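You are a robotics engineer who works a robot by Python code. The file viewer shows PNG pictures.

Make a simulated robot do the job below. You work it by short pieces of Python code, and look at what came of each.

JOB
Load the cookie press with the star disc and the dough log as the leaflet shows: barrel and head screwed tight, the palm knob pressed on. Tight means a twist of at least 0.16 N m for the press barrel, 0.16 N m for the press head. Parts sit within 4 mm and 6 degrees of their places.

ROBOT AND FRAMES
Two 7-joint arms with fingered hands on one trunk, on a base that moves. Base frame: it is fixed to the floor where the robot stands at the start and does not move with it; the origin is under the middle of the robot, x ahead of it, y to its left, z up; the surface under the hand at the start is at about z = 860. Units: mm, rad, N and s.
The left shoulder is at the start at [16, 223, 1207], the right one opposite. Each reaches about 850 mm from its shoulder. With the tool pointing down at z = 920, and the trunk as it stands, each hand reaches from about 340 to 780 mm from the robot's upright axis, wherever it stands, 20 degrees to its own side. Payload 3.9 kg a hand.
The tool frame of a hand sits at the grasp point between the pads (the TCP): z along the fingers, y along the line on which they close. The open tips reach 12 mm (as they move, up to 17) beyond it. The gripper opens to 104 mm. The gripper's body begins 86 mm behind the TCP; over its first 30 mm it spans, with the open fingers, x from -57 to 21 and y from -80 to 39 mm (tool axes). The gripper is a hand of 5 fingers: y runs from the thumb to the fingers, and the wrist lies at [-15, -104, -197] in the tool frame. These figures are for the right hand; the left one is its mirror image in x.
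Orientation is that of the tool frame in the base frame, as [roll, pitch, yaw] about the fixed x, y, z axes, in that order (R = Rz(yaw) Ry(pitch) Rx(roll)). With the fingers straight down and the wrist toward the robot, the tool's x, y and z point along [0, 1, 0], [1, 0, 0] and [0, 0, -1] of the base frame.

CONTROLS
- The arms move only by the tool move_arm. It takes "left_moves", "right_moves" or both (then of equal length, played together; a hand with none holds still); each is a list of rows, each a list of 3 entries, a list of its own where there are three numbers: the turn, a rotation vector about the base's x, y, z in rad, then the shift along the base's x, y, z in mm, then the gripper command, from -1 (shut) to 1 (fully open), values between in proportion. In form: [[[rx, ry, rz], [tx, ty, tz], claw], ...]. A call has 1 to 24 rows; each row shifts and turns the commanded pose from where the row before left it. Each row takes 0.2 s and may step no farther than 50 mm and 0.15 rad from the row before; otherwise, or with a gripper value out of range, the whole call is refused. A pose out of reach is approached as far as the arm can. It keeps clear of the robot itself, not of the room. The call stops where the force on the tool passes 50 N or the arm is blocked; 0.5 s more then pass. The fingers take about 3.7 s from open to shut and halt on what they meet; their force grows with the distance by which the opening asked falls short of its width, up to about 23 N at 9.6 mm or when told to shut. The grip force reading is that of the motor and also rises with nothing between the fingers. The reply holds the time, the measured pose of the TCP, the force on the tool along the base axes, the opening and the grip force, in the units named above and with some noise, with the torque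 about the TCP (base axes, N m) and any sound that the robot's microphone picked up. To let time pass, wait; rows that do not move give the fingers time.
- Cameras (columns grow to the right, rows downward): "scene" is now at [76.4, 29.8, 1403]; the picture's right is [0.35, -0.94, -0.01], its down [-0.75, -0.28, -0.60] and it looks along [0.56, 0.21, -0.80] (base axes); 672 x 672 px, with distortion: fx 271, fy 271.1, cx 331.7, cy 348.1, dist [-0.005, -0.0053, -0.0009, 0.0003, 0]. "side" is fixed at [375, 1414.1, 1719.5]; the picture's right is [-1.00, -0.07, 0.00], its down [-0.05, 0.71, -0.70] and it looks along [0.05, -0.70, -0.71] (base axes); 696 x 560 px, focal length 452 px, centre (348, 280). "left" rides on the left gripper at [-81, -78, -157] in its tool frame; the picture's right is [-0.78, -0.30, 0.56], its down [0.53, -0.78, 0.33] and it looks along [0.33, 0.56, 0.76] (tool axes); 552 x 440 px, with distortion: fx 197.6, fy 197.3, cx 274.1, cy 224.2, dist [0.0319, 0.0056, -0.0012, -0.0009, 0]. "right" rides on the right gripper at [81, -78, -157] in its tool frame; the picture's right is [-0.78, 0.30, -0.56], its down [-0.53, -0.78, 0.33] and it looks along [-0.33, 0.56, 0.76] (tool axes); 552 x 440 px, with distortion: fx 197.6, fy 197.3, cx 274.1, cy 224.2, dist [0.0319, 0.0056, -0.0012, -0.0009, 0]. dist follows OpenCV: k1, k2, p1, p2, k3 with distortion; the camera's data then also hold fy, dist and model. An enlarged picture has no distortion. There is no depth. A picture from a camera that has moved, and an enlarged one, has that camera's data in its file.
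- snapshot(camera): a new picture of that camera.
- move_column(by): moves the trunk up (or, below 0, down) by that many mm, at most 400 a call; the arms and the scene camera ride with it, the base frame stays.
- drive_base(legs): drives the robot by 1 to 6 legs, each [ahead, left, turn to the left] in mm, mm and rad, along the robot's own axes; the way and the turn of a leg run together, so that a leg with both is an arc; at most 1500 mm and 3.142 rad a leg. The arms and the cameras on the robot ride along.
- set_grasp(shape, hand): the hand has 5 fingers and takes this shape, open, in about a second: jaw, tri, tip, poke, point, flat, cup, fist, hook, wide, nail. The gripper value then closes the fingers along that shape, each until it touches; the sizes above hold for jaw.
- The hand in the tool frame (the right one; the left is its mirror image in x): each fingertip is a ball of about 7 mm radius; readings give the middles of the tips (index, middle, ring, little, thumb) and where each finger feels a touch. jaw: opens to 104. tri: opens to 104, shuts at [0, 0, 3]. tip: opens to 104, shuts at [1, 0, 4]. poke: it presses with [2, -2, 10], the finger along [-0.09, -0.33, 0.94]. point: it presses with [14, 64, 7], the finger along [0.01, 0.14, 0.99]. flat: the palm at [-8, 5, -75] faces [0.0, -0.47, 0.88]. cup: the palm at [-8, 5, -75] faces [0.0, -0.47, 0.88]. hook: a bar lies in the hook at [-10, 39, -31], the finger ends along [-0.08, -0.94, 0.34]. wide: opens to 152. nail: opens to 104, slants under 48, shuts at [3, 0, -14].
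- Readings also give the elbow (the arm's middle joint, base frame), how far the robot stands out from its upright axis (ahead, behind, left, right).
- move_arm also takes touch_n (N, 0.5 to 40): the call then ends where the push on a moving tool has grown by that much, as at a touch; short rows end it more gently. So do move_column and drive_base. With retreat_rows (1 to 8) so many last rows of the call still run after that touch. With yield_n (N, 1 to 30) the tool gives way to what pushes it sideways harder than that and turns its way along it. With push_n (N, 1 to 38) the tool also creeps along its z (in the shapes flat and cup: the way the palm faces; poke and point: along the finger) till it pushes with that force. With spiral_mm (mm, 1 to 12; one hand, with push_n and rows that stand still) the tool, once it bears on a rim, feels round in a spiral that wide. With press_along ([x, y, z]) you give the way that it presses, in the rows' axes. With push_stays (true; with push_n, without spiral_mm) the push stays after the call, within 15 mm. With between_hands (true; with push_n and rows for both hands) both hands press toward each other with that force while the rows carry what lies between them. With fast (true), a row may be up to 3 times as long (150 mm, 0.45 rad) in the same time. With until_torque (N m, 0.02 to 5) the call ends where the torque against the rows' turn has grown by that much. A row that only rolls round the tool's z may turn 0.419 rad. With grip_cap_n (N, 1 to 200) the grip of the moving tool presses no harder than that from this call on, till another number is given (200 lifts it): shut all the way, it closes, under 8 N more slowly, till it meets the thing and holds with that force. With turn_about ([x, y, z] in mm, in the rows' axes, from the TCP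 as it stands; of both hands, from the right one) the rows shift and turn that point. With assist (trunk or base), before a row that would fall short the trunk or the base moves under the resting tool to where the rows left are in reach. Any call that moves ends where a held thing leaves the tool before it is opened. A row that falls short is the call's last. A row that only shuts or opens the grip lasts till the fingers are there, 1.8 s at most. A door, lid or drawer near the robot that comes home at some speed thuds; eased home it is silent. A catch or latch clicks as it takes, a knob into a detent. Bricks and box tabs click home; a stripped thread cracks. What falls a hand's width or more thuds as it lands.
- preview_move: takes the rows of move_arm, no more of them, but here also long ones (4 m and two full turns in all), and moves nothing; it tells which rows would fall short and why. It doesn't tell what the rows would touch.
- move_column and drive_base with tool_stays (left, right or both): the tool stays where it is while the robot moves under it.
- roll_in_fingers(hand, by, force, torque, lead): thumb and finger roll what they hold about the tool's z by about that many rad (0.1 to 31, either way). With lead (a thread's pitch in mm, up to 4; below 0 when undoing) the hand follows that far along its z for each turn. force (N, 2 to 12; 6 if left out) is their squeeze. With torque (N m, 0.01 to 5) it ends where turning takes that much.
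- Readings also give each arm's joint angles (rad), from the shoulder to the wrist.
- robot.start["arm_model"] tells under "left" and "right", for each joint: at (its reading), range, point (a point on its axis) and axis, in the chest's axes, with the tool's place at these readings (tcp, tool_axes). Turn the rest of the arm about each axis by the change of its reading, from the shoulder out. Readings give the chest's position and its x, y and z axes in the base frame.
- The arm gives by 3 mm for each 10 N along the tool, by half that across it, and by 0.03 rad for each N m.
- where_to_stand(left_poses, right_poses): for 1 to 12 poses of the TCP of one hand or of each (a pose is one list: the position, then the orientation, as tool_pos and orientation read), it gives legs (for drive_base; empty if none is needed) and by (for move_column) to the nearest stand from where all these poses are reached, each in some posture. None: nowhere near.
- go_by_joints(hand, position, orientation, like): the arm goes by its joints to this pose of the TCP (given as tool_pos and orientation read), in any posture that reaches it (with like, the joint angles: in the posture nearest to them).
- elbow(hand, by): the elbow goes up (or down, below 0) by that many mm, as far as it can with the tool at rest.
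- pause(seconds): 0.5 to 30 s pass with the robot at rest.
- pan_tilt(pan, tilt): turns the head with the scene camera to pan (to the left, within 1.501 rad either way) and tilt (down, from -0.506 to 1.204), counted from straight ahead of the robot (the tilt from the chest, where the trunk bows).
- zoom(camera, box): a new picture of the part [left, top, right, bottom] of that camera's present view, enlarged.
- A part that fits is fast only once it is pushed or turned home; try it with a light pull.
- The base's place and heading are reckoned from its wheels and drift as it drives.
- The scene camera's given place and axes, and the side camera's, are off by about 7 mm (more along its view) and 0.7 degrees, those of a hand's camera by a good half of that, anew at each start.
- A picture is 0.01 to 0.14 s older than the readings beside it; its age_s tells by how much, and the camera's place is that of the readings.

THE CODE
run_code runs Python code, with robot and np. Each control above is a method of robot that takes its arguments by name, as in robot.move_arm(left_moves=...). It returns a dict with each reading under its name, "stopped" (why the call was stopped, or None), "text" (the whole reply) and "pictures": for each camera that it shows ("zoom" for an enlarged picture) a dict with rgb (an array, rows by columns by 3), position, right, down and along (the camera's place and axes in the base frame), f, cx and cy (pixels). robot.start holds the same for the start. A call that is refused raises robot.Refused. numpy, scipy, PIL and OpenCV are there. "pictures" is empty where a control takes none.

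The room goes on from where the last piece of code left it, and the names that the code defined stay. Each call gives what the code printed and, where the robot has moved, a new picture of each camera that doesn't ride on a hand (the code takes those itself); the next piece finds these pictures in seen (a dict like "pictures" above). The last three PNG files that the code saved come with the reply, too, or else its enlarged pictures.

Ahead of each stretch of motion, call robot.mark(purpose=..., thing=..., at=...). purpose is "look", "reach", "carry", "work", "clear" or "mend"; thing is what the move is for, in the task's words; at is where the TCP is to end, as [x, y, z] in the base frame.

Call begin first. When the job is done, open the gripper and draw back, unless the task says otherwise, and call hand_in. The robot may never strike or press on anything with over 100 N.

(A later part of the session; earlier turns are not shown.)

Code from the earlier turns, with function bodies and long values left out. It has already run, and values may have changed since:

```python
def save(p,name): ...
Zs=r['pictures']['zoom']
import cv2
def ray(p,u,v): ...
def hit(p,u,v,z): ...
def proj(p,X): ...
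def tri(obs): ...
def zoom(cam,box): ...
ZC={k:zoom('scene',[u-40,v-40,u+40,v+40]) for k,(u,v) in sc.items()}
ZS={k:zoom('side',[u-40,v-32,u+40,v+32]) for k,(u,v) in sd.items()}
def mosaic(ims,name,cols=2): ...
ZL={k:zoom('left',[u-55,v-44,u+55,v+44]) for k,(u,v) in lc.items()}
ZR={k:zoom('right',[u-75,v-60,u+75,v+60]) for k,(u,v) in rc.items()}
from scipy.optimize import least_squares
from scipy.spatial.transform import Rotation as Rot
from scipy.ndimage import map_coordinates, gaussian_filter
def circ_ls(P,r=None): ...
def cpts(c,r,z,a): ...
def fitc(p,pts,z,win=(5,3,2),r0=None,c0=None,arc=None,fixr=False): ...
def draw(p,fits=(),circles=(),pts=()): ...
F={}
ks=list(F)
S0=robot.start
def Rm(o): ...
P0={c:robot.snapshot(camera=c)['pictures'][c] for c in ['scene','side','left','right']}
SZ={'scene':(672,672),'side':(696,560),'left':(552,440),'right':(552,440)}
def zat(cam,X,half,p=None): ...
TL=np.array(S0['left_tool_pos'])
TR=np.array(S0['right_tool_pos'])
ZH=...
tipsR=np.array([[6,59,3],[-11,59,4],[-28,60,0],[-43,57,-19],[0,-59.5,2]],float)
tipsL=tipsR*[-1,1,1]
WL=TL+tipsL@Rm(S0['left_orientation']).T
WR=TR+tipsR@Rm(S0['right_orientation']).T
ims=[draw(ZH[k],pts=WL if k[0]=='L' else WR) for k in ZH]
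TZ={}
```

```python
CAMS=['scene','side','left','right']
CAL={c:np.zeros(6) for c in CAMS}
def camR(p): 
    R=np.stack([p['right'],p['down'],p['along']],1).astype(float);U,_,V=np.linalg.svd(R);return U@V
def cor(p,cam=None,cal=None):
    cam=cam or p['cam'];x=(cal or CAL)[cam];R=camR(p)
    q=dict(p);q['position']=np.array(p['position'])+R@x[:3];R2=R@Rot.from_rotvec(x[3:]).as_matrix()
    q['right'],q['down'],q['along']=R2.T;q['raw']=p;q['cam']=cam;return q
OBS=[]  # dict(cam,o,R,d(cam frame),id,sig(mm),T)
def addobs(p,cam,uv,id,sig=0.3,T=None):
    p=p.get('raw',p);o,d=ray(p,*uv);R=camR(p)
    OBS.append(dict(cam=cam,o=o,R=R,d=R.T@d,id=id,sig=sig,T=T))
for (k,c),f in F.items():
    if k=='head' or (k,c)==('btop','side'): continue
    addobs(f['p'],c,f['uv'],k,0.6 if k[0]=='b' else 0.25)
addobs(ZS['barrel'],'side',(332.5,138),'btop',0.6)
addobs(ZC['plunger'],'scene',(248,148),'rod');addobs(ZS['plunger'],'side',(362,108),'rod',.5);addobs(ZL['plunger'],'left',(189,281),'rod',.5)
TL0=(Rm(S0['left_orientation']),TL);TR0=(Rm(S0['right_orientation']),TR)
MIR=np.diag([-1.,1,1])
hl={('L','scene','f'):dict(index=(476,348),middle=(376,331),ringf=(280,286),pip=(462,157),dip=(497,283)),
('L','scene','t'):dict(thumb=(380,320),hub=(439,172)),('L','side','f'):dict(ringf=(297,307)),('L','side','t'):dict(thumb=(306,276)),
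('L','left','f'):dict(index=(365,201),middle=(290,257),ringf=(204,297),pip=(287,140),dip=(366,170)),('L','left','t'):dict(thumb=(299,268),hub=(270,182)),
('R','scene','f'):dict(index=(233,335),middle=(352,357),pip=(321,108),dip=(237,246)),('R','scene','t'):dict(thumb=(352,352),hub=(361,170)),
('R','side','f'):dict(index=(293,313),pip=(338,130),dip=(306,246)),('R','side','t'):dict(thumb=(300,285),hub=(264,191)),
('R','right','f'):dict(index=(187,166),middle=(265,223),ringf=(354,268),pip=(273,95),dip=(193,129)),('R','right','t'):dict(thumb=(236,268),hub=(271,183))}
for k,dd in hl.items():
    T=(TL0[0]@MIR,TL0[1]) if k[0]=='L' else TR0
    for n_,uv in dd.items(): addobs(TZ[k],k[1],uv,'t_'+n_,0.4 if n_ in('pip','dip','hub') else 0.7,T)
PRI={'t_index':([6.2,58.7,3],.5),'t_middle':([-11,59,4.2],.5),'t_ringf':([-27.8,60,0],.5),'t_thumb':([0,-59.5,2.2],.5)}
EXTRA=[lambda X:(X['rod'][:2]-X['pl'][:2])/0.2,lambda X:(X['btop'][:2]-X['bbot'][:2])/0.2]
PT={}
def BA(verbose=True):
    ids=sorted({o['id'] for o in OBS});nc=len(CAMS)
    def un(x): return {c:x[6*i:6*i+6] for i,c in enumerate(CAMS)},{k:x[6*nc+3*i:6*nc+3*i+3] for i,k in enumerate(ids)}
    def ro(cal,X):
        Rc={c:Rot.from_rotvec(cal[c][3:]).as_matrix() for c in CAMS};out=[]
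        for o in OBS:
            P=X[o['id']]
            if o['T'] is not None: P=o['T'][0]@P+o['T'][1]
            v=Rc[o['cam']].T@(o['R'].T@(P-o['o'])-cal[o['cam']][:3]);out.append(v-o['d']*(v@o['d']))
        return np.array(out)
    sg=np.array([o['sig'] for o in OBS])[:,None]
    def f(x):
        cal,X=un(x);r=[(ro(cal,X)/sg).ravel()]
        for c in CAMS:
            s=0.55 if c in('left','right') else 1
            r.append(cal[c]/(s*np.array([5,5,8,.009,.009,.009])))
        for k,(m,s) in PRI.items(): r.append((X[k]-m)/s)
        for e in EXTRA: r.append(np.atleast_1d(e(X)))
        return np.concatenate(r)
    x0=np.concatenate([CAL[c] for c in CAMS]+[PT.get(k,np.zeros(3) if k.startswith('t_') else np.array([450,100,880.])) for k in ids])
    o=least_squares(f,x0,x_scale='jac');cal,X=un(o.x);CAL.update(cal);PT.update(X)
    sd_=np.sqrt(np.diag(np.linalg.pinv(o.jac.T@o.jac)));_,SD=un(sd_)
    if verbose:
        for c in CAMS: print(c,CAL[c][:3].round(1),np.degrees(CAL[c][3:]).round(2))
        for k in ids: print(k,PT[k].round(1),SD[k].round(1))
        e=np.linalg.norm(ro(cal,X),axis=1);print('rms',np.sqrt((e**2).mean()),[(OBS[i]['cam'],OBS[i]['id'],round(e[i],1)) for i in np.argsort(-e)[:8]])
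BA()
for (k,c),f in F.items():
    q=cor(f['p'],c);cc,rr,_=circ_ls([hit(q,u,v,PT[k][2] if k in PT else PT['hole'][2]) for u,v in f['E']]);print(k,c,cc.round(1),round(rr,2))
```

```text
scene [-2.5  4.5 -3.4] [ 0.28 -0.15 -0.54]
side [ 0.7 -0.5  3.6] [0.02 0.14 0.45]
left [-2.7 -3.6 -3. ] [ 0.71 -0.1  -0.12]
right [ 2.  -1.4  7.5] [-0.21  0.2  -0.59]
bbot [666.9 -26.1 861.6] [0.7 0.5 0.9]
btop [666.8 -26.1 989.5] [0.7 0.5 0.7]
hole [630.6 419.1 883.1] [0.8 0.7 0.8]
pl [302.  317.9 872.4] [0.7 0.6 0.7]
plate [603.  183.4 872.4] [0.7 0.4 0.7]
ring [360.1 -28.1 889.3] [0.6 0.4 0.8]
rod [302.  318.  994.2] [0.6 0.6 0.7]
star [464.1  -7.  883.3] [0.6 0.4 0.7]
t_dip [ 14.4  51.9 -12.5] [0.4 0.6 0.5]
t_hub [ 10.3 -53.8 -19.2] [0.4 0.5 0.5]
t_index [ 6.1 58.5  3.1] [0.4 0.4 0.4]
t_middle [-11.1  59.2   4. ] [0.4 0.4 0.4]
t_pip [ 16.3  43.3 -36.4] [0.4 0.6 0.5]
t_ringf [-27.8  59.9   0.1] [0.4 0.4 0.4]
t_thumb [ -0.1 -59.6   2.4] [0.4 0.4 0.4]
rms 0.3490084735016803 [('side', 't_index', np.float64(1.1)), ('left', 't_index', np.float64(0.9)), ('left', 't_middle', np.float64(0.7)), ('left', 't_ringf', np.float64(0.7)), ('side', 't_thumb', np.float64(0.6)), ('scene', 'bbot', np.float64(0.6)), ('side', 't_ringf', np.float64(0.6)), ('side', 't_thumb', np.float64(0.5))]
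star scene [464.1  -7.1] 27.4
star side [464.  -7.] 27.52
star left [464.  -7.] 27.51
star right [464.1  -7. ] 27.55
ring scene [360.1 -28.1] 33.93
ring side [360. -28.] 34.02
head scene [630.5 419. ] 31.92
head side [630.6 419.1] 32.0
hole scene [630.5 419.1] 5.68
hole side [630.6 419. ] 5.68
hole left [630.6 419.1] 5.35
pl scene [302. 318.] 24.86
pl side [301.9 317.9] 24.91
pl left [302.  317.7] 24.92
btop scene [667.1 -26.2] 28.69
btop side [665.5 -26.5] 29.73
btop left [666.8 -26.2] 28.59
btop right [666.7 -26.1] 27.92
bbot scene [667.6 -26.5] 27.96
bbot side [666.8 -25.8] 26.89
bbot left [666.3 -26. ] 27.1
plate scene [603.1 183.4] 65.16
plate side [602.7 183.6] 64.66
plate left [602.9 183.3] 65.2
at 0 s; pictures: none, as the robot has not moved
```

```python
C={k:cor(ZC[k],'scene') for k in ZC};D={k:cor(ZS[k],'side') for k in ZS};Lc={k:cor(ZL[k],'left') for k in ZL}
def axfit(p,pts,axis,z0,refine=True,arc=None,win=(2,2)):
    # circle coaxial with the vertical axis: find z, r
    def f(x,E): return [np.linalg.norm(hit(p,u,v,x[0])[:2]-axis[:2])-x[1] for u,v in E]
    o=least_squares(f,[z0,25],args=(pts,))
    return o.x.round(1),np.round(o.fun,1)
def zof(p,uv,axis,r):
    o,d=ray(p,*uv);a=d[:2]@d[:2];b=2*d[:2]@(o[:2]-axis[:2]);c=((o[:2]-axis[:2])**2).sum()-r*r
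    t=(-b+np.array([-1,1])*np.sqrt(max(b*b-4*a*c,0)))/(2*a);return (o[2]+t*d[2]).round(1)
RG=PT['ring']
print('ring bottom',zof(C['ring'],(320,487),RG,34),zof(D['ring'],(352,354),RG,34))
print('ring chamfer top',axfit(C['ring'],[(217,300),(326,205),(470,335),(363,429)],RG,889))
print('ring chamfer bot',axfit(C['ring'],[(221,303),(326,213),(462,335),(400,232)],RG,889))
print('ledge outer',zof(C['ring'],(320,237),RG,29),zof(D['ring'],(350,244),RG,29))
print('ledge inner',axfit(C['ring'],[(243,330),(318,260),(421,355),(345,418)],RG,875))
B=PT['btop']
print('collar',axfit(C['barrel'],[(259,232),(375,318),(482,255),(350,165)],B,970))
print('collar top far',zof(C['barrel'],(355,165),B,31),'collar near bottom',zof(C['barrel'],(375,318),B,31),zof(D['barrel'],(335,234),B,31),zof(D['barrel'],(340,142),B,31))
X,res=tri([(C['dough'],338,253),(D['dough'],342,198),(Lc['dough'],238,177)]);print('dough',X,res);DG=X
for p,uv in [(C['dough'],(263,300)),(C['dough'],(410,300)),(D['dough'],(283,260)),(D['dough'],(411,260))]:
    o,d=ray(p,*uv);print('r',abs(np.cross(d[:2]/np.linalg.norm(d[:2]),DG[:2]-o[:2])))
print('dough bot',zof(C['dough'],(332,436),DG,23),zof(D['dough'],(352,371),DG,23))
X,res=tri([(C['knob'],341.5,325),(D['knob'],347,265),(Lc['knob'],281,223)]);print('knob',X,res);KN=X
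for p,uv in [(C['knob'],(263,325)),(C['knob'],(420,325)),(D['knob'],(286,262)),(D['knob'],(409,262)),(D['knob'],(316,322)),(D['knob'],(376,322))]:
    o,d=ray(p,*uv);print('r',abs(np.cross(d[:2]/np.linalg.norm(d[:2]),KN[:2]-o[:2])))
print('knob rim',zof(D['knob'],(347,290),KN,21),zof(D['knob'],(347,310),KN,21),zof(D['knob'],(347,219),KN,20),'bot',zof(D['knob'],(346,343),KN,10.5))
print('head bot',zof(C['head'],(330,427),PT['hole'],32),zof(D['head'],(340,375),PT['hole'],32))
print('pl bot',zof(C['plunger'],(368,523),PT['pl'],24.9),zof(D['plunger'],(333,474),PT['pl'],24.9))
for p,uv in [(D['plunger'],(336,250)),(D['plunger'],(365,250))]:
    o,d=ray(p,*uv);print('rod r',abs(np.cross(d[:2]/np.linalg.norm(d[:2]),PT['pl'][:2]-o[:2])))
sc0=cor(P0['scene'],'scene');sd0=cor(P0['side'],'side');rc0=cor(P0['right'],'right')
print('wall floor',hit(sc0,414,545,0),hit(sc0,420,545,80))
print('table',hit(sc0,519,516,860),hit(sc0,484,291,860),hit(sc0,300,468,860),hit(sc0,200,252,860),hit(sd0,412,131,860),hit(sd0,258,138,860),hit(sd0,560,520,860))
Zsc=cor(Zs,'side')
z2=cor(zoom('scene',[0,160,200,360]),'scene')
print('leaflet TR',tri([(Zsc,204,27),(z2,110,238)]),'BR',hit(Zsc,311,165,861),'BL',hit(Zsc,490,540,861))
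print('leaflet2 BR',hit(sd0,350,335,861),'tray',[hit(sd0,u,v,880).round() for u,v in [(321,237),(423,226),(456,302),(334,320)]])
zz=zoom('scene',[380,480,520,620]);save(zz,'a1.png')
zr=zoom('right',[150,100,400,300]);save(zr,'a2.png')
zs2=zoom('side',[200,0,400,160]);save(zs2,'a3.png')
```

```text
ring bottom [861.4 737.2] [861.8 820.6]
ring chamfer top (array([889. ,  30.5]), array([ 0.2, -0.3,  0.4, -0.3]))
ring chamfer bot (array([887.4,  29.4]), array([ 0.1, -0.7,  0. ,  0.6]))
ledge outer [960.4 874. ] [908.3 875.1]
ledge inner (array([875.6,  21.8]), array([-0. , -0.4,  0.6, -0.2]))
collar (array([968.7,  33.6]), array([-1.8,  1.7, -1.3,  1.4]))
collar top far [1011.5  971.8] collar near bottom [965.3 920.3] [965.4 933.1] [1003.   972.3]
dough [601.57749703 183.69464803 925.30862614] [np.float64(0.531535661188767), np.float64(0.521381192750825), np.float64(1.0388592056112662)]
r 22.73432983219263
r 24.081703088364705
r 24.044341741844647
r 22.861120290344672
dough bot [868.4 822.2] [866.  834.3]
knob [406.32383679 245.37531754 886.52971321] [np.float64(0.1461606172760143), np.float64(0.32332764700942757), np.float64(0.4117498899777331)]
r 21.66084574246682
r 22.052413039092528
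r 22.186587791977956
r 21.821915368029487
r 11.113222962916993
r 10.64384977910758
knob rim [890.8 860.5] [882.2 851.5] [920.2 892.4] bot [860.  844.4]
head bot [858.7 807. ] [858.8 804.9]
pl bot [862.5 797.6] [862.3 822.6]
rod r 4.29609726864004
rod r 5.333976150633163
wall floor [ 212.71118555 -281.75993935    0.        ] [ 213.02082124 -286.22506137   80.        ]
table [ 229.53270958 -251.8758995   860.        ] [ 813.65417831 -169.59796461  860.        ] [166.61569994 132.73533808 860.        ] [677.04688021 750.91276649 860.        ] [ 230.16563733 -256.09528724  860.        ] [ 822.03193576 -168.02190619  860.        ] [  24.41635744 1136.52923224  860.        ]
leaflet TR (array([ 329.97656383,  781.65410888, 1123.19754557]), [np.float64(0.1369399797229458), np.float64(0.1369399797229261)]) BR [184.96382028 735.25244876 861.        ] BL [  66.4606704  1139.43091893  861.        ]
leaflet2 BR [413.64876319 756.22150325 861.        ] tray [array([516., 426., 880.]), array([223., 359., 880.]), array([157., 653., 880.]), array([454., 728., 880.])]
at 0 s; pictures: a1.png, a2.png, a3.png
```

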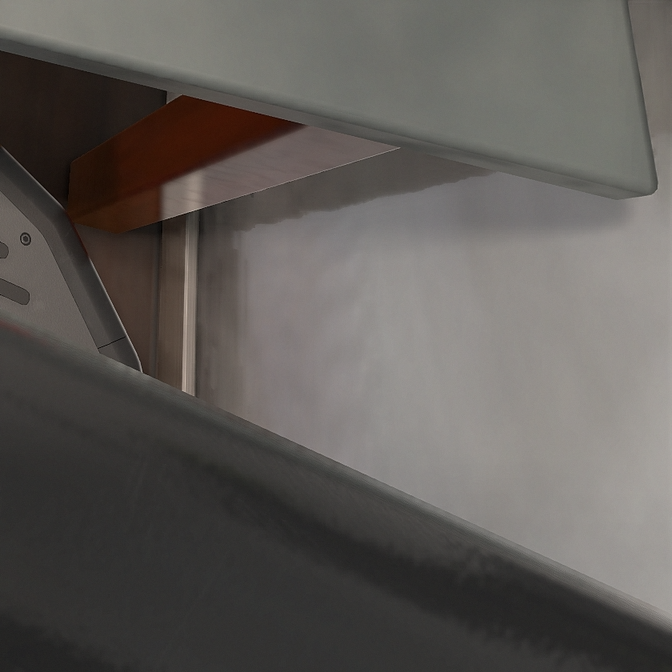

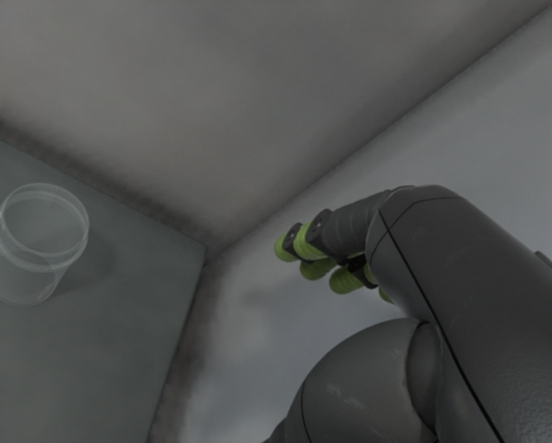

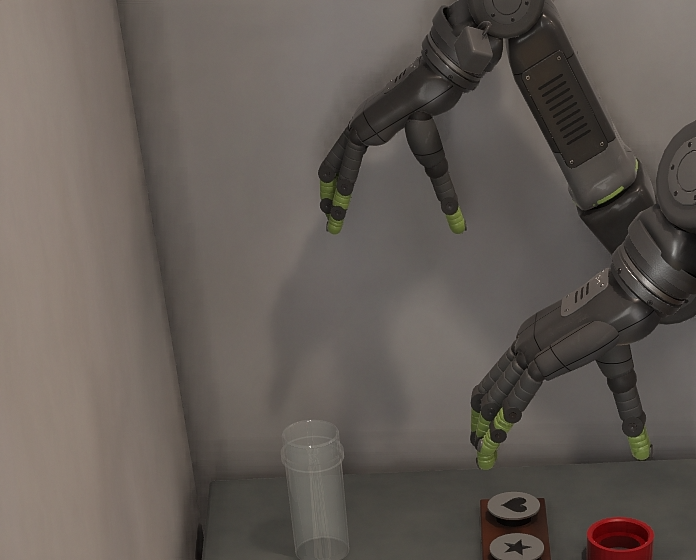

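```python
zzc=cor(zz,'scene');a=hit(zzc,160,300,0);print(a,hit(zzc,184,300,80),hit(zzc,197,300,80),hit(zzc,184,300,60),hit(zzc,197,300,60))
AM=S0['arm_model']
def rod(a,t):
    K=np.array([[0,-a[2],a[1]],[a[2],0,-a[0]],[-a[1],a[0],0]]);return np.eye(3)+np.sin(t)*K+(1-np.cos(t))*K@K
AMn={h:dict(at=np.array(m['at']),P=np.array(m['point']),A=np.array(m['axis'])/np.linalg.norm(m['axis'],axis=1)[:,None],tcp=np.array(m['tcp']),R=np.array(m['tool_axes']).T,rng=np.array(m['range'])) for h,m in AM.items()}
def fk(h,q,ch):
    m=AMn[h];R=ch[0].copy();t=ch[1].copy();P=[];A=[]
    for i in range(7):
        P.append(R@m['P'][i]+t);A.append(R@m['A'][i])
        Ri=rod(m['A'][i],q[i]-m['at'][i]);t=t+R@(m['P'][i]-Ri@m['P'][i]);R=R@Ri
    return R@m['R'],R@m['tcp']+t,np.array(P),np.array(A)
def chest(s): return (np.array(s['chest axes']).T,np.array(s['chest position']))
CH0=chest(S0)
def Rz(a): return rod([0,0,1],a)
def stance(x,y,hd,dz=0):
    b=np.array([-2.1,.7,0]);R=Rz(np.radians(hd));return (R@CH0[0],R@(CH0[1]-b)+b+[x,y,dz])
def ikstep(h,q,ch,R,p,it=40,null=0.0):
    m=AMn[h];q=q.copy()
    for _ in range(it):
        Rc,pc_,P,A=fk(h,q,ch);e=np.r_[(p-pc_)/300,Rot.from_matrix(R@Rc.T).as_rotvec()]
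        J=np.vstack([np.cross(A,pc_-P).T/300,A.T])
        Ji=J.T@np.linalg.inv(J@J.T+1e-3*np.eye(6));dq=Ji@e
        if null:
            g=1/np.maximum(q-m['rng'][:,0],.05)**2-1/np.maximum(m['rng'][:,1]-q,.05)**2
            nv=np.linalg.svd(J)[2][-1];dq+=nv*np.clip(null*(nv@g),-.05,.05)*(_<it-5)
        dq*=min(1,.3/np.abs(dq).max()) if np.abs(dq).max()>0 else 1
        q=np.clip(q+dq,m['rng'][:,0],m['rng'][:,1])
    Rc,pc_,P,A=fk(h,q,ch)
    return q,np.linalg.norm(p-pc_)+300*np.linalg.norm(Rot.from_matrix(R@Rc.T).as_rotvec()),P,np.minimum(q-m['rng'][:,0],m['rng'][:,1]-q)
def down(psi):
    a=np.radians(psi);y=np.array([np.cos(a),np.sin(a),0]);z=np.array([0,0,-1.]);return np.stack([np.cross(y,z),y,z],1)
def sideR(hd,th):
    a=np.radians(hd);t=np.radians(th);hv=np.array([np.cos(a),np.sin(a),0]);z=np.cos(t)*hv-[0,0,np.sin(t)];x=np.sin(t)*hv+[0,0,np.cos(t)];return np.stack([x,np.cross(z,x),z],1)
def wall(P): P=np.atleast_2d(P);return ((P[:,1]+295)-0.142*(P[:,0]-213))*0.99
for h in('left','right'):
    R,p,P,A=fk(h,np.array(S0[h+'_joint angles']),CH0);print(p.round(),P[3].round(),P[5].round(),wall(P).round())
pv=robot.preview_move(left_moves=[[[0,0,-0.8],[55,-272,-240],0.4]]);print(pv)
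LP={'disc':(464,-7,893),'ring':(360,-28,905),'barrel':(667,-26,990),'dough':(602,184,920),'plunger':(302,318,985),'plup':(302,318,1150),'plin':(360,-28,1150),'head':(630,419,885),'knob':(406,245,895)}
for st in [(0,130,-15,70),(-30,150,-20,70),(0,130,-15,0)]:
    ch=stance(*st);print('stance',st)
    for k,p in LP.items():
        out=[]
        for psi in (0,-30,-60,-90):
            q,e,P,mg=ikstep('left',AMn['left']['at'],ch,down(psi),np.array(p,float),50,0.02);out.append(f"{psi}: e{e:.0f} m{mg.min():.2f}(j{mg.argmin()+1}) el{P[3].round().astype(int)}")
        print(k,' | '.join(out))
    for psi in (90,60,30,0,-60,-120,-150,-180):
        q,e,P,mg=ikstep('left',AMn['left']['at'],ch,down(psi),np.array([360,-28,1005.]),70,0.02);print('  screw',psi,round(e),mg.min().round(2),mg.argmin()+1,P[3].round(),q.round(2))
```

```text
[ 214.32895038 -278.95803547    0.        ] [ 213.49134833 -280.53266982   80.        ] [ 217.48794682 -290.93268704   80.        ] [ 215.65697911 -285.22954722   60.        ] [ 219.71399054 -295.78677201   60.        ]
[ 407.  264. 1134.] [ 189.  496. 1152.] [ 303.  279. 1331.] [471. 540. 616. 786. 718. 556. 551.]
[ 585. -143. 1148.] [ 323. -210. 1092.] [ 481. -159. 1345.] [167.  99.  89.  68.  76.  97.  93.]
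{'stopped': None, 'text': 'every row is in reach\nleft fingertips at the last pose, as now bent (base frame): [[499.0, -53.0, 891.0], [512.0, -42.0, 890.0], [525.0, -31.0, 894.0], [534.0, -18.0, 913.0], [422.0, 35.0, 892.0]]', 'every row is in reach': '', 'left fingertips at the last pose, as now bent (base frame)': [[499.0, -53.0, 891.0], [512.0, -42.0, 890.0], [525.0, -31.0, 894.0], [534.0, -18.0, 913.0], [422.0, 35.0, 892.0]], 'pictures': {}}
stance (0, 130, -15, 70)
disc 0: e0 m0.45(j6) el[ 358  310 1119] | -30: e0 m0.73(j2) el[ 339  358 1086] | -60: e0 m0.80(j2) el[ 341  382 1093] | -90: e0 m0.77(j2) el[ 350  371 1105]
ring 0: e0 m0.37(j6) el[ 375  253 1186] | -30: e0 m0.52(j6) el[ 340  333 1087] | -60: e0 m0.64(j4) el[ 333  372 1079] | -90: e0 m0.78(j4) el[ 343  378 1095]
barrel 0: e0 m0.35(j2) el[ 370  222 1204] | -30: e0 m0.47(j2) el[ 379  262 1190] | -60: e0 m0.40(j2) el[ 376  240 1204] | -90: e43 m0.04(j4) el[ 367  203 1233]
dough 0: e0 m0.70(j6) el[ 335  455 1117] | -30: e0 m0.99(j4) el[ 323  480 1117] | -60: e0 m1.04(j6) el[ 329  475 1124] | -90: e0 m0.78(j6) el[ 352  435 1134]
plunger 0: e211 m0.00(j4) el[ 183  646 1229] | -30: e156 m0.00(j4) el[ 152  656 1317] | -60: e23 m0.00(j4) el[ 148  656 1329] | -90: e0 m0.14(j4) el[ 162  656 1298]
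plup 0: e183 m0.00(j4) el[ 197  644 1287] | -30: e158 m0.00(j4) el[  79  663 1337] | -60: e41 m0.00(j4) el[  88  664 1330] | -90: e0 m0.12(j4) el[ 133  661 1315]
plin 0: e0 m0.44(j2) el[ 346  261 1439] | -30: e0 m0.51(j4) el[ 382  319 1382] | -60: e0 m0.51(j4) el[ 398  361 1311] | -90: e0 m0.65(j4) el[ 399  369 1272]
head 0: e0 m1.08(j4) el[ 258  568 1131] | -30: e0 m1.22(j6) el[ 261  569 1135] | -60: e0 m0.89(j4) el[ 291  533 1127] | -90: e1 m0.09(j4) el[ 370  436 1176]
knob 0: e0 m0.25(j4) el[ 244  558 1101] | -30: e0 m0.28(j4) el[ 219  593 1126] | -60: e0 m0.41(j4) el[ 221  603 1147] | -90: e0 m0.59(j4) el[ 238  587 1138]
  screw 90 34 0.0 7 [ 317.  133. 1346.] [ 1.87 -0.38 -2.23  1.15  2.17 -1.68  3.  ]
  screw 60 0 0.12 7 [ 343.  162. 1325.] [ 1.77 -0.26 -2.01  1.4   1.69 -1.76  2.89]
  screw 30 0 0.25 2 [ 361.  192. 1324.] [ 1.76 -0.15 -1.96  1.66  1.36 -1.69  2.59]
  screw 0 0 0.41 2 [ 384.  242. 1305.] [ 1.7   0.01 -1.9   1.88  1.03 -1.59  2.2 ]
  screw -60 0 0.51 4 [ 383.  365. 1175.] [ 1.25  0.38 -1.46  2.    0.8  -1.23  0.85]
  screw -120 0 0.75 2 [ 384.  354. 1174.] [ 1.24  0.35 -1.35  1.64  1.63 -1.16 -0.66]
  screw -150 0 0.61 2 [ 389.  306. 1198.] [ 1.34  0.21 -1.43  1.37  1.92 -1.38 -1.26]
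  screw -180 0 0.4 6 [ 384.  247. 1236.] [ 1.47  0.03 -1.63  1.13  2.12 -1.61 -1.8 ]
stance (-30, 150, -20, 70)
disc 0: e0 m0.48(j6) el[ 344  310 1117] | -30: e0 m0.76(j2) el[ 331  357 1091] | -60: e0 m0.83(j2) el[ 334  380 1097] | -90: e0 m0.80(j2) el[ 341  367 1108]
ring 0: e0 m0.39(j6) el[ 361  259 1184] | -30: e0 m0.55(j6) el[ 331  335 1092] | -60: e0 m0.71(j4) el[ 326  373 1086] | -90: e0 m0.82(j2) el[ 336  377 1100]
barrel 0: e0 m0.29(j2) el[ 340  193 1216] | -30: e0 m0.45(j2) el[ 359  242 1199] | -60: e13 m0.01(j4) el[ 347  198 1237] | -90: e66 m0.00(j4) el[ 351  207 1236]
dough 0: e0 m0.72(j6) el[ 331  452 1119] | -30: e0 m1.01(j6) el[ 320  478 1120] | -60: e0 m1.04(j6) el[ 327  472 1126] | -90: e0 m0.77(j6) el[ 348  427 1138]
plunger 0: e174 m0.00(j4) el[ 203  643 1220] | -30: e132 m0.00(j4) el[ 171  660 1311] | -60: e5 m0.00(j4) el[ 162  661 1330] | -90: e0 m0.17(j4) el[ 173  660 1304]
plup 0: e158 m0.00(j4) el[ 217  641 1294] | -30: e138 m0.00(j4) el[ 105  672 1340] | -60: e25 m0.00(j4) el[ 104  674 1332] | -90: e0 m0.14(j4) el[ 142  668 1317]
plin 0: e0 m0.48(j6) el[ 338  267 1429] | -30: e0 m0.57(j4) el[ 373  324 1371] | -60: e0 m0.58(j4) el[ 387  362 1301] | -90: e0 m0.72(j4) el[ 388  368 1266]
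head 0: e0 m1.12(j6) el[ 261  572 1136] | -30: e0 m1.18(j4) el[ 263  572 1139] | -60: e0 m0.84(j4) el[ 292  533 1130] | -90: e13 m0.29(j4) el[ 347  461 1159]
knob 0: e0 m0.30(j4) el[ 254  559 1109] | -30: e0 m0.32(j4) el[ 228  595 1132] | -60: e0 m0.45(j4) el[ 229  606 1153] | -90: e0 m0.64(j4) el[ 243  590 1142]
  screw 90 9 0.0 7 [ 296.  133. 1339.] [ 1.84 -0.35 -2.31  1.03  2.2  -1.7   3.  ]
  screw 60 0 0.18 7 [ 324.  164. 1326.] [ 1.78 -0.22 -2.06  1.3   1.7  -1.74  2.82]
  screw 30 0 0.31 2 [ 345.  197. 1325.] [ 1.76 -0.09 -1.99  1.58  1.37 -1.67  2.54]
  screw 0 0 0.43 6 [ 371.  249. 1301.] [ 1.69  0.08 -1.9   1.81  1.03 -1.57  2.15]
  screw -60 0 0.58 4 [ 372.  367. 1174.] [ 1.24  0.43 -1.41  1.93  0.82 -1.22  0.81]
  screw -120 0 0.79 2 [ 372.  352. 1174.] [ 1.24  0.39 -1.3   1.56  1.64 -1.17 -0.7 ]
  screw -150 0 0.6 6 [ 375.  303. 1199.] [ 1.34  0.24 -1.4   1.28  1.93 -1.41 -1.3 ]
  screw -180 0 0.37 6 [ 367.  241. 1239.] [ 1.48  0.06 -1.63  1.01  2.13 -1.63 -1.85]
stance (0, 130, -15, 0)
disc 0: e0 m0.47(j6) el[ 393  304 1146] | -30: e0 m0.66(j6) el[ 372  361 1074] | -60: e0 m0.82(j4) el[ 364  387 1063] | -90: e0 m0.81(j2) el[ 368  379 1070]
ring 0: e0 m0.40(j6) el[ 385  242 1202] | -30: e0 m0.52(j6) el[ 388  319 1120] | -60: e0 m0.54(j4) el[ 368  367 1068] | -90: e0 m0.68(j4) el[ 368  378 1069]
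barrel 0: e0 m0.38(j2) el[ 379  230 1172] | -30: e0 m0.50(j2) el[ 389  269 1156] | -60: e0 m0.44(j2) el[ 386  253 1164] | -90: e38 m0.01(j4) el[ 369  200 1201]
dough 0: e0 m0.62(j6) el[ 355  466 1098] | -30: e0 m0.87(j6) el[ 337  489 1082] | -60: e0 m0.93(j6) el[ 340  485 1085] | -90: e0 m0.72(j6) el[ 362  450 1097]
plunger 0: e292 m0.00(j4) el[ 154  656 1242] | -30: e225 m0.00(j4) el[  89  657 1292] | -60: e73 m0.00(j4) el[ 107  658 1284] | -90: e0 m0.09(j4) el[ 140  659 1250]
plup 0: e88 m0.00(j4) el[ 212  630 1274] | -30: e58 m0.00(j4) el[ 117  659 1270] | -60: e0 m0.05(j4) el[ 117  663 1249] | -90: e0 m0.21(j4) el[ 165  655 1226]
plin 0: e0 m0.47(j2) el[ 321  276 1411] | -30: e0 m0.58(j4) el[ 362  328 1360] | -60: e0 m0.59(j4) el[ 388  361 1295] | -90: e0 m0.72(j4) el[ 396  364 1253]
head 0: e0 m0.97(j4) el[ 261  582 1090] | -30: e0 m1.08(j6) el[ 261  583 1091] | -60: e0 m0.82(j6) el[ 290  554 1086] | -90: e0 m0.48(j6) el[ 345  498 1113]
knob 0: e0 m0.12(j4) el[ 289  563 1100] | -30: e0 m0.15(j4) el[ 235  600 1089] | -60: e0 m0.29(j4) el[ 226  611 1103] | -90: e0 m0.48(j4) el[ 244  596 1093]
  screw 90 16 0.0 2 [ 289.  136. 1344.] [ 2.12 -0.4  -2.32  1.18  2.42 -1.67  2.98]
  screw 60 0 0.14 2 [ 327.  167. 1319.] [ 1.99 -0.26 -2.    1.42  1.86 -1.75  2.82]
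  screw 30 0 0.25 2 [ 345.  198. 1322.] [ 1.98 -0.15 -1.93  1.68  1.56 -1.66  2.53]
  screw 0 0 0.42 2 [ 371.  247. 1307.] [ 1.92  0.02 -1.87  1.91  1.24 -1.54  2.17]
  screw -60 0 0.48 4 [ 399.  362. 1178.] [ 1.49  0.39 -1.48  2.03  1.01 -1.24  0.92]
  screw -120 0 0.75 2 [ 395.  352. 1150.] [ 1.39  0.35 -1.33  1.66  1.75 -1.21 -0.59]
  screw -150 0 0.57 6 [ 397.  306. 1171.] [ 1.47  0.22 -1.41  1.4   2.03 -1.43 -1.19]
  screw -180 0 0.35 6 [ 388.  250. 1213.] [ 1.61  0.04 -1.62  1.16  2.25 -1.65 -1.75]
at 0 s; pictures: scene, side
```

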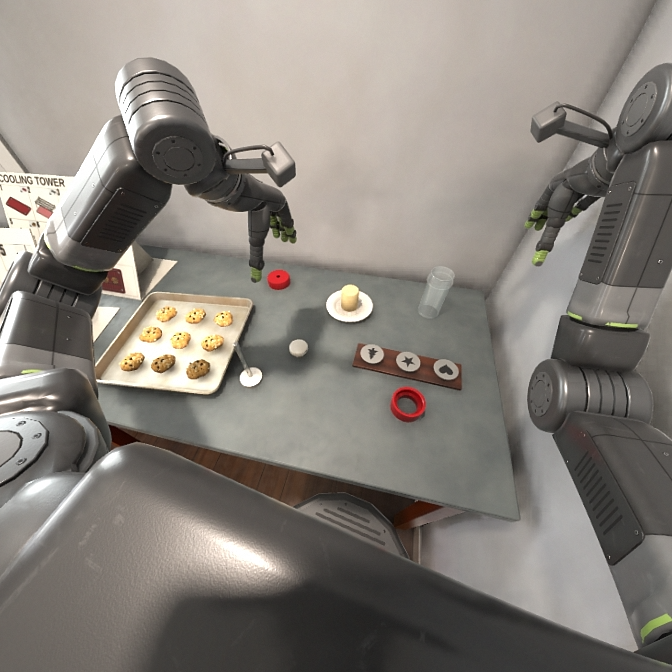

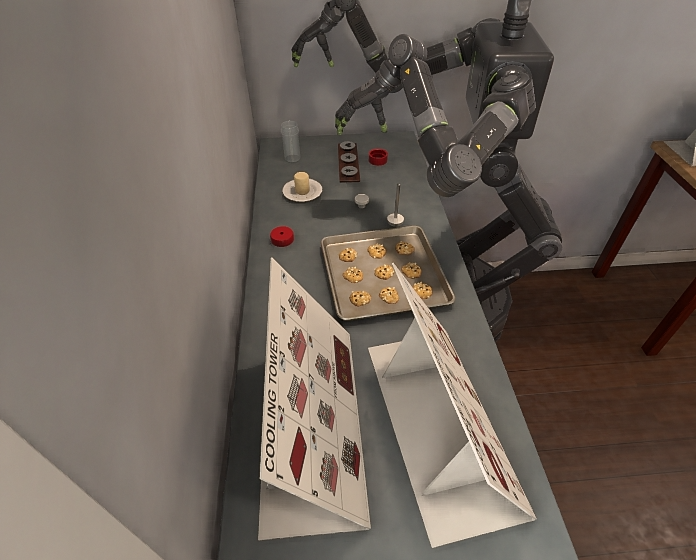

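```python
from scipy.spatial.transform import Slerp
def simpath(h,q,ch,way,null=0.0,n=15,show=True):
    R0,p0,_,_=fk(h,q,ch);out=[]
    for R1,p1 in way:
        sl=Slerp([0,1],Rot.from_matrix([R0,R1]));w=[]
        for s in np.linspace(0,1,n+1)[1:]:
            q,e,P,mg=ikstep(h,q,ch,sl(s).as_matrix(),p0+(np.array(p1)-p0)*s,8,null);w.append((e,wall(P[3])[0],wall(P[5])[0],mg.min()))
        w=np.array(w)
        if show: print('  ',np.round(p1),'err',w[:,0].max().round(),'wall el/wr',w[:,1].min().round(),w[:,2].min().round(),'mg',w[:,3].min().round(2),'el',P[3].round(),'q',q.round(2))
        R0,p0=R1,np.array(p1,float)
    return q
for st in [(20,115,-9,60),(20,115,-9,0),(10,130,-12,60)]:
    ch=stance(*st);R,p,P,A=fk('right',AMn['right']['at'],ch);print(st,'hand',p.round(),wall(p+R@[-58,70,0]).round(),wall(P).round())
    for hd in (60,75):
      for nl in (0,0.01):
        print(' hd',hd,'null',nl);simpath('right',AMn['right']['at'],ch,[(sideR(hd,40),[370,-50,990]),(sideR(hd,35),[360,-28,882])],nl)
    print(' left');simpath('left',AMn['left']['at'],ch,[(down(-50),[464,-7,893]),(down(-50),[360,-28,905]),(down(-35),[667,-26,1030]),(down(-35),[667,-26,990]),(down(-20),[360,-28,1020]),(down(-160),[360,-28,1010]),(down(-50),[602,184,920]),(down(-60),[360,-28,1080]),(down(-105),[302,318,1030]),(down(-105),[302,318,985]),(down(-80),[360,-28,1150])],0.005)
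```

```text
(20, 115, -9, 60) hand [ 576. -119. 1208.] [48.] [281. 215. 191. 137. 134. 140. 130.]
 hd 60 null 0
   [370 -50 990] err 8.0 wall el/wr 141.0 136.0 mg 0.0 el [-28.  -1. 958.] q [-0.19 -0.32  0.15  2.43  0.37 -1.36  0.41]
   [360 -28 882] err 0.0 wall el/wr 327.0 159.0 mg 0.07 el [-92.   1. 971.] q [-0.39 -0.3   0.15  2.14  0.64 -0.92  0.17]
 hd 60 null 0.01
   [370 -50 990] err 0.0 wall el/wr -2.0 136.0 mg 0.0 el [ -33. -305. 1006.] q [-0.06  0.68 -0.41  2.43  0.22 -1.    1.54]
   [360 -28 882] err 0.0 wall el/wr 27.0 159.0 mg 0.1 el [ -82. -268.  992.] q [-0.24  0.57 -0.49  2.14 -0.03 -0.55  1.6 ]
 hd 75 null 0
   [370 -50 990] err 12.0 wall el/wr 140.0 112.0 mg 0.0 el [ 21. -18. 952.] q [-0.02 -0.31  0.31  2.33  0.6  -1.61  0.21]
   [360 -28 882] err 0.0 wall el/wr 305.0 114.0 mg 0.04 el [-33.   7. 961.] q [-0.21 -0.36  0.35  2.06  0.78 -1.3  -0.09]
 hd 75 null 0.01
   [370 -50 990] err 0.0 wall el/wr -7.0 112.0 mg 0.0 el [ -25. -321. 1018.] q [-0.02  0.73 -0.3   2.33  0.69 -0.88  1.14]
   [360 -28 882] err 0.0 wall el/wr 9.0 114.0 mg 0.2 el [ -51. -308. 1011.] q [-0.12  0.7  -0.51  2.06  0.6  -0.44  1.08]
 left
   [464  -7 893] err 0.0 wall el/wr 649.0 346.0 mg 0.25 el [ 346.  379. 1095.] q [ 1.    0.34 -1.39  1.66  0.65 -1.05  0.64]
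   [360 -28 905] err 0.0 wall el/wr 634.0 340.0 mg 0.59 el [ 332.  362. 1071.] q [ 0.93  0.28 -1.44  1.92  0.46 -1.28  0.88]
   [ 667  -26 1030] err 0.0 wall el/wr 534.0 285.0 mg 0.42 el [ 386.  269. 1203.] q [ 1.37  0.02 -1.2   0.81  0.97 -1.06  0.32]
   [667 -26 990] err 0.0 wall el/wr 532.0 285.0 mg 0.41 el [ 382.  266. 1188.] q [ 1.33  0.01 -1.25  0.77  0.98 -0.97  0.32]
   [ 360  -28 1020] err 0.0 wall el/wr 550.0 286.0 mg 0.26 el [ 385.  299. 1182.] q [ 1.32  0.11 -1.52  2.01  0.69 -1.75  1.59]
   [ 360  -28 1010] err 0.0 wall el/wr 552.0 250.0 mg 0.4 el [ 389.  287. 1204.] q [ 1.39  0.08 -1.48  1.32  2.   -1.49 -1.42]
   [602 184 920] err 0.0 wall el/wr 576.0 276.0 mg 0.55 el [ 344.  490. 1180.] q [ 1.25  0.71 -1.51  1.43  1.32 -0.73  0.02]
   [ 360  -28 1080] err 0.0 wall el/wr 623.0 346.0 mg 0.47 el [ 395.  360. 1232.] q [ 1.47  0.3  -1.42  2.05  1.04 -1.29  0.87]
   [ 302  318 1030] err 0.0 wall el/wr 650.0 371.0 mg 0.12 el [ 154.  649. 1258.] q [ 1.22  1.53 -1.35  2.32  2.01 -1.09 -1.04]
   [302 318 985] err 0.0 wall el/wr 940.0 685.0 mg 0.19 el [ 160.  647. 1248.] q [ 1.06  1.5  -1.35  2.29  1.91 -0.99 -1.09]
   [ 360  -28 1150] err 0.0 wall el/wr 630.0 349.0 mg 0.16 el [ 396.  367. 1267.] q [ 1.58  0.32 -1.29  1.93  1.42 -1.23  0.39]
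(20, 115, -9, 0) hand [ 576. -119. 1148.] [48.] [281. 215. 191. 137. 134. 140. 130.]
 hd 60 null 0
   [370 -50 990] err 22.0 wall el/wr 140.0 136.0 mg 0.0 el [ 21. -14. 893.] q [-0.03 -0.31  0.12  2.51  0.29 -1.6   0.54]
   [360 -28 882] err 14.0 wall el/wr 310.0 159.0 mg 0.0 el [-79.   8. 910.] q [-0.36 -0.33  0.12  2.32  0.52 -1.09  0.31]
 hd 60 null 0.01
   [370 -50 990] err 23.0 wall el/wr -24.0 136.0 mg 0.0 el [  14. -336.  971.] q [ 0.15  0.77 -0.46  2.51  0.33 -1.19  1.67]
   [360 -28 882] err 16.0 wall el/wr -11.0 157.0 mg 0.0 el [ -58. -302.  948.] q [-0.15  0.69 -0.54  2.32 -0.01 -0.74  1.72]
 hd 75 null 0
   [370 -50 990] err 26.0 wall el/wr 140.0 112.0 mg 0.0 el [ 59. -50. 889.] q [ 0.11 -0.22  0.26  2.43  0.59 -1.76  0.43]
   [360 -28 882] err 0.0 wall el/wr 269.0 114.0 mg 0.09 el [-29.  -8. 895.] q [-0.18 -0.31  0.28  2.22  0.72 -1.39  0.12]
 hd 75 null 0.01
   [370 -50 990] err 2.0 wall el/wr -26.0 112.0 mg 0.0 el [   8. -344.  979.] q [ 0.13  0.8  -0.3   2.43  0.76 -1.02  1.29]
   [360 -28 882] err 0.0 wall el/wr -19.0 114.0 mg 0.09 el [ -41. -326.  965.] q [-0.08  0.77 -0.47  2.22  0.56 -0.59  1.23]
 left
   [464  -7 893] err 0.0 wall el/wr 649.0 346.0 mg 0.24 el [ 363.  382. 1068.] q [ 1.12  0.35 -1.37  1.74  0.76 -1.15  0.67]
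   [360 -28 905] err 0.0 wall el/wr 624.0 340.0 mg 0.51 el [ 361.  356. 1057.] q [ 1.1   0.27 -1.45  2.01  0.61 -1.37  0.96]
   [ 667  -26 1030] err 0.0 wall el/wr 535.0 285.0 mg 0.43 el [ 391.  270. 1181.] q [ 1.49  0.02 -1.24  0.82  1.07 -1.13  0.33]
   [667 -26 990] err 0.0 wall el/wr 535.0 285.0 mg 0.43 el [ 390.  272. 1163.] q [ 1.44  0.03 -1.28  0.82  1.06 -1.06  0.34]
   [ 360  -28 1020] err 0.0 wall el/wr 553.0 286.0 mg 0.29 el [ 396.  295. 1199.] q [ 1.56  0.11 -1.51  2.03  0.93 -1.71  1.66]
   [ 360  -28 1010] err 0.0 wall el/wr 550.0 250.0 mg 0.43 el [ 393.  286. 1173.] q [ 1.48  0.08 -1.41  1.34  2.06 -1.56 -1.35]
   [602 184 920] err 0.0 wall el/wr 575.0 276.0 mg 0.51 el [ 347.  499. 1149.] q [ 1.36  0.75 -1.5   1.5   1.37 -0.83  0.05]
   [ 360  -28 1080] err 0.0 wall el/wr 622.0 346.0 mg 0.49 el [ 396.  359. 1229.] q [ 1.65  0.3  -1.39  2.02  1.22 -1.29  0.88]
   [ 302  318 1030] err 0.0 wall el/wr 648.0 371.0 mg 0.13 el [ 153.  650. 1205.] q [ 1.32  1.53 -1.21  2.33  2.14 -1.24 -0.95]
   [302 318 985] err 0.0 wall el/wr 944.0 685.0 mg 0.18 el [ 153.  650. 1199.] q [ 1.16  1.53 -1.22  2.33  2.04 -1.13 -1.01]
   [ 360  -28 1150] err 0.0 wall el/wr 627.0 349.0 mg 0.15 el [ 393.  364. 1254.] q [ 1.72  0.31 -1.26  1.86  1.57 -1.26  0.37]
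(10, 130, -12, 60) hand [ 553. -133. 1208.] [35.] [299. 234. 206. 140. 135. 135. 123.]
 hd 60 null 0
   [370 -50 990] err 4.0 wall el/wr 145.0 133.0 mg 0.0 el [-18.  12. 955.] q [-0.1  -0.33  0.17  2.36  0.39 -1.4   0.38]
   [360 -28 882] err 0.0 wall el/wr 339.0 159.0 mg 0.06 el [-81.  22. 965.] q [-0.31 -0.32  0.18  2.09  0.65 -1.    0.12]
 hd 60 null 0.01
   [370 -50 990] err 0.0 wall el/wr 17.0 133.0 mg 0.01 el [ -44. -285. 1002.] q [ 0.02  0.66 -0.42  2.36  0.32 -0.99  1.46]
   [360 -28 882] err 0.0 wall el/wr 48.0 159.0 mg 0.16 el [ -89. -253.  989.] q [-0.16  0.58 -0.51  2.09  0.11 -0.54  1.49]
 hd 75 null 0
   [370 -50 990] err 8.0 wall el/wr 144.0 111.0 mg 0.0 el [ 28.  -8. 953.] q [ 0.06 -0.31  0.31  2.25  0.6  -1.64  0.18]
   [360 -28 882] err 0.0 wall el/wr 314.0 114.0 mg 0.05 el [-25.  18. 958.] q [-0.13 -0.36  0.36  1.99  0.76 -1.35 -0.11]
 hd 75 null 0.01
   [370 -50 990] err 0.0 wall el/wr 12.0 111.0 mg 0.0 el [ -34. -302. 1014.] q [ 0.07  0.71 -0.34  2.25  0.78 -0.89  1.05]
   [360 -28 882] err 0.0 wall el/wr 29.0 114.0 mg 0.28 el [ -58. -293. 1010.] q [-0.02  0.71 -0.55  1.99  0.75 -0.45  0.96]
 left
   [464  -7 893] err 0.0 wall el/wr 649.0 346.0 mg 0.25 el [ 350.  380. 1097.] q [ 1.01  0.35 -1.37  1.63  0.65 -1.05  0.66]
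   [360 -28 905] err 0.0 wall el/wr 633.0 340.0 mg 0.62 el [ 336.  362. 1073.] q [ 0.93  0.28 -1.43  1.89  0.46 -1.28  0.9 ]
   [ 667  -26 1030] err 0.0 wall el/wr 533.0 285.0 mg 0.43 el [ 385.  268. 1206.] q [ 1.38  0.03 -1.19  0.76  0.97 -1.05  0.31]
   [667 -26 990] err 0.0 wall el/wr 531.0 285.0 mg 0.42 el [ 380.  265. 1190.] q [ 1.33  0.02 -1.23  0.72  0.97 -0.97  0.31]
   [ 360  -28 1020] err 0.0 wall el/wr 550.0 286.0 mg 0.26 el [ 385.  299. 1181.] q [ 1.32  0.12 -1.5   1.98  0.68 -1.75  1.58]
   [ 360  -28 1010] err 0.0 wall el/wr 552.0 250.0 mg 0.4 el [ 388.  287. 1203.] q [ 1.39  0.09 -1.46  1.28  1.99 -1.49 -1.42]
   [602 184 920] err 0.0 wall el/wr 576.0 276.0 mg 0.57 el [ 349.  495. 1180.] q [ 1.24  0.74 -1.49  1.43  1.3  -0.73  0.05]
   [ 360  -28 1080] err 0.0 wall el/wr 622.0 346.0 mg 0.5 el [ 397.  360. 1230.] q [ 1.46  0.32 -1.41  2.01  1.03 -1.3   0.88]
   [ 302  318 1030] err 0.0 wall el/wr 648.0 371.0 mg 0.12 el [ 166.  658. 1261.] q [ 1.21  1.55 -1.35  2.34  1.99 -1.06 -0.99]
   [302 318 985] err 0.0 wall el/wr 947.0 685.0 mg 0.18 el [ 173.  656. 1251.] q [ 1.05  1.51 -1.34  2.3   1.9  -0.96 -1.05]
   [ 360  -28 1150] err 0.0 wall el/wr 628.0 349.0 mg 0.16 el [ 399.  366. 1265.] q [ 1.57  0.34 -1.28  1.9   1.4  -1.24  0.39]
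at 0 s; pictures: none, as the robot has not moved
```

```python
LOG=[]
def rep(r,h=('left',),full=False):
    global ST
    ST=r;LOG.append({k:v for k,v in r.items() if k!='pictures'})
    if full: print(r['text']);return
    known={'stopped','text','t','pictures','trunk travel left (down, up)','robot x, y, heading','stands out','chest position','chest axes','head pan, tilt'}
    std=['tool_pos','orientation','wrist_force','ft_torque','gripper_width','finger_force','shape','fingertips','joint angles','elbow']
    print('t',r.get('t'),'stopped:',r['stopped'],{k:v for k,v in r.items() if k not in known and not any(k==a+'_'+b for a in('left','right') for b in std)})
    for a in h: print(' ',a,r[a+'_tool_pos'],r[a+'_orientation'],'F',r[a+'_wrist_force'],'T',r[a+'_ft_torque'],'w',r[a+'_gripper_width'],'ff',r[a+'_finger_force'],'el',r[a+'_elbow'],'q',r[a+'_joint angles'])
robot.mark(purpose='reach',thing='star disc',at=[464,-7,893])
rep(robot.move_column(by=60),full=True)
rep(robot.drive_base(legs=[[10,150,-0.227]]),full=True)
```

```text
t: 1.4
left_tool_pos: [408.6, 265.2, 1191.8]
left_orientation: [-3.139, 0.005, 1.57]
left_wrist_force: [-0.7, 0.3, 0.4]
left_ft_torque: [0.0, 0.0, -0.01]
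left_gripper_width: 103.8
left_finger_force: 0.1
left_shape: jaw
left_fingertips: [[-6.3, 59.0, 3.8], [11.5, 58.6, 4.5], [27.7, 60.6, 0.2], [43.6, 56.2, -19.3], [0.2, -58.8, 2.8]]
left_joint angles: [1.121, 0.962, -0.527, 2.199, 1.141, -1.897, 0.855]
left_elbow: [194.1, 484.3, 1200.5]
right_tool_pos: [587.5, -141.2, 1206.6]
right_orientation: [-3.138, 0.003, 1.57]
right_wrist_force: [0.5, 0.5, 0.0]
right_ft_torque: [0.02, 0.01, 0.02]
right_gripper_width: 103.6
right_finger_force: 0.0
right_shape: jaw
right_fingertips: [[6.2, 57.6, 2.5], [-10.5, 59.5, 4.2], [-27.8, 59.2, 0.1], [-42.3, 57.0, -18.9], [-0.2, -59.3, 1.8]]
right_joint angles: [1.159, -0.033, -0.166, 1.468, 0.056, -1.979, 0.182]
right_elbow: [317.3, -212.1, 1154.6]
trunk travel left (down, up): [-381.0, 10.0]
robot x, y, heading: [-2.1, 0.7, 0.008]
stands out: [664.0, 308.0, 567.0, 278.0]
chest position: [-27.3, 1.9, 1266.7]
chest axes: [[1.0, 0.0, -0.0026], [0.0, 1.0, -0.0013], [0.0026, 0.0013, 1.0]]
head pan, tilt: [0.358, 0.909]
t: 3.6
left_tool_pos: [483.2, 314.9, 1193.9]
left_orientation: [-3.141, 0.002, 1.346]
left_wrist_force: [-0.1, -0.1, 1.4]
left_ft_torque: [-0.02, 0.03, -0.03]
left_gripper_width: 104.1
left_finger_force: 0.0
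left_shape: jaw
left_fingertips: [[-6.3, 59.0, 3.8], [11.5, 58.6, 4.5], [27.7, 60.6, 0.2], [43.6, 56.2, -19.3], [0.2, -58.8, 2.8]]
left_joint angles: [1.124, 0.96, -0.529, 2.197, 1.141, -1.897, 0.855]
left_elbow: [324.8, 578.3, 1197.6]
right_tool_pos: [567.9, -123.2, 1207.2]
right_orientation: [-3.14, 0.003, 1.348]
right_wrist_force: [0.3, 0.4, -0.4]
right_ft_torque: [0.0, 0.01, 0.0]
right_gripper_width: 103.6
right_finger_force: 0.0
right_shape: jaw
right_fingertips: [[6.2, 57.6, 2.5], [-10.5, 59.5, 4.2], [-27.8, 59.2, 0.1], [-42.3, 57.0, -18.9], [-0.2, -59.3, 1.8]]
right_joint angles: [1.161, -0.033, -0.164, 1.468, 0.058, -1.981, 0.182]
right_elbow: [288.8, -125.7, 1153.3]
trunk travel left (down, up): [-382.0, 10.0]
robot x, y, heading: [24.5, 145.8, -0.225]
stands out: [664.0, 308.0, 566.0, 278.0]
chest position: [0.6, 156.4, 1267.4]
chest axes: [[0.975, -0.2223, -0.0025], [0.2223, 0.975, -0.0008], [0.0026, 0.0003, 1.0]]
head pan, tilt: [0.358, 0.909]
at 4 s; pictures: scene, side
```

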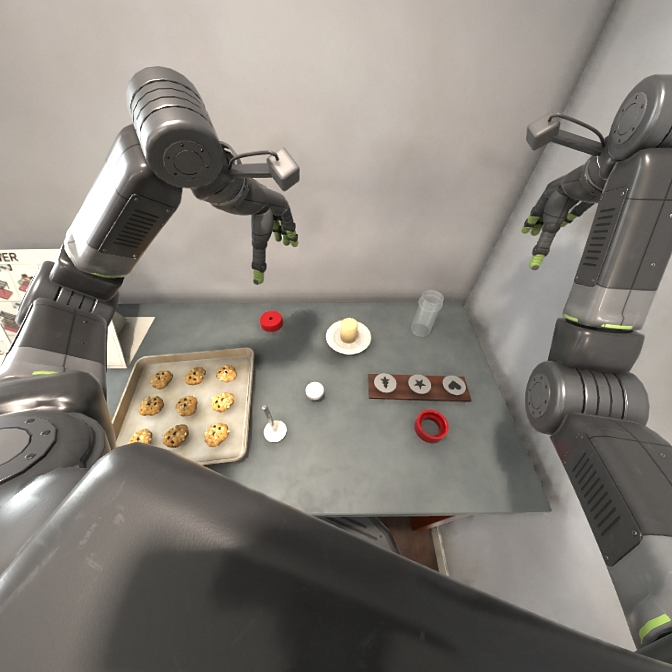

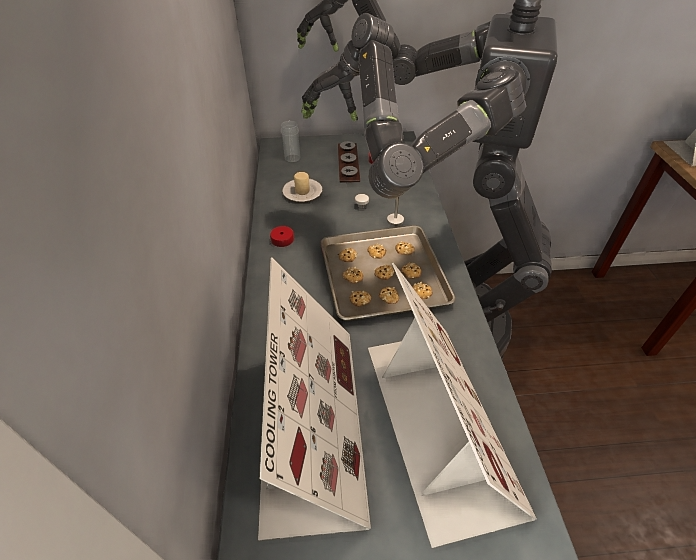

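```python
for o in OBS: o['old']=True
def snap(cam):
    p=robot.snapshot(camera=cam)['pictures'][cam];p['cam']=cam;return cor(p)
def zc(cam,X,half,p=None): return cor(zat(cam,X,half,p if p is not None else snap(cam)))
RAD={'star':27.5,'ring':34,'hole':32,'pl':24.9,'plate':65.1}
def circobs(cam,k,half,add=True,win=(14,7,3,2),p=None,arc=None):
    z=zc(cam,PT[k],half,p);f=fitc(z,None,PT[k][2],win=win,r0=RAD[k],c0=PT[k],arc=arc)
    print(cam,k,(f['c']-PT[k]).round(1),round(f['r'],2),round(f['rms'],2),f['n']);f['k']=k;f['cam']=cam;return f
ps1=snap('scene');pl1=snap('left');pr1=snap('right')
fs=[circobs('scene',k,40,p=ps1) for k in RAD]+[circobs('left',k,55,p=pl1) for k in('star','pl','plate')]+[circobs('right',k,60,p=pr1) for k in('star',)]
mosaic([cv2.resize(draw(f['p'],[f]),None,fx=.6,fy=.6,interpolation=cv2.INTER_AREA) for f in fs],'b1.png',cols=3)
mosaic([pl1['rgb'],pr1['rgb']],'b2.png')
print(snap('side')['raw']['position'])
```

```text
scene star [0.8 1.2 0. ] 27.42 0.04 120
scene ring [0.9 0.7 0. ] 33.96 0.04 120
scene hole [-1.4  2.1  0. ] 31.95 0.1 110
scene pl [-0.8  0.7  0. ] 24.91 0.07 116
scene plate [-0.  2.  0.] 65.08 0.2 107
left star [0.4 1.3 0. ] 27.53 0.04 120
left pl [-0.9  0.5  0. ] 24.89 0.04 114
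left plate [-0.9  1.8  0. ] 64.79 0.23 104
right star [1.4 0.7 0. ] 27.56 0.03 120
[ 375.  1414.1 1719.5]
at 4 s; pictures: b1.png, b2.png
```

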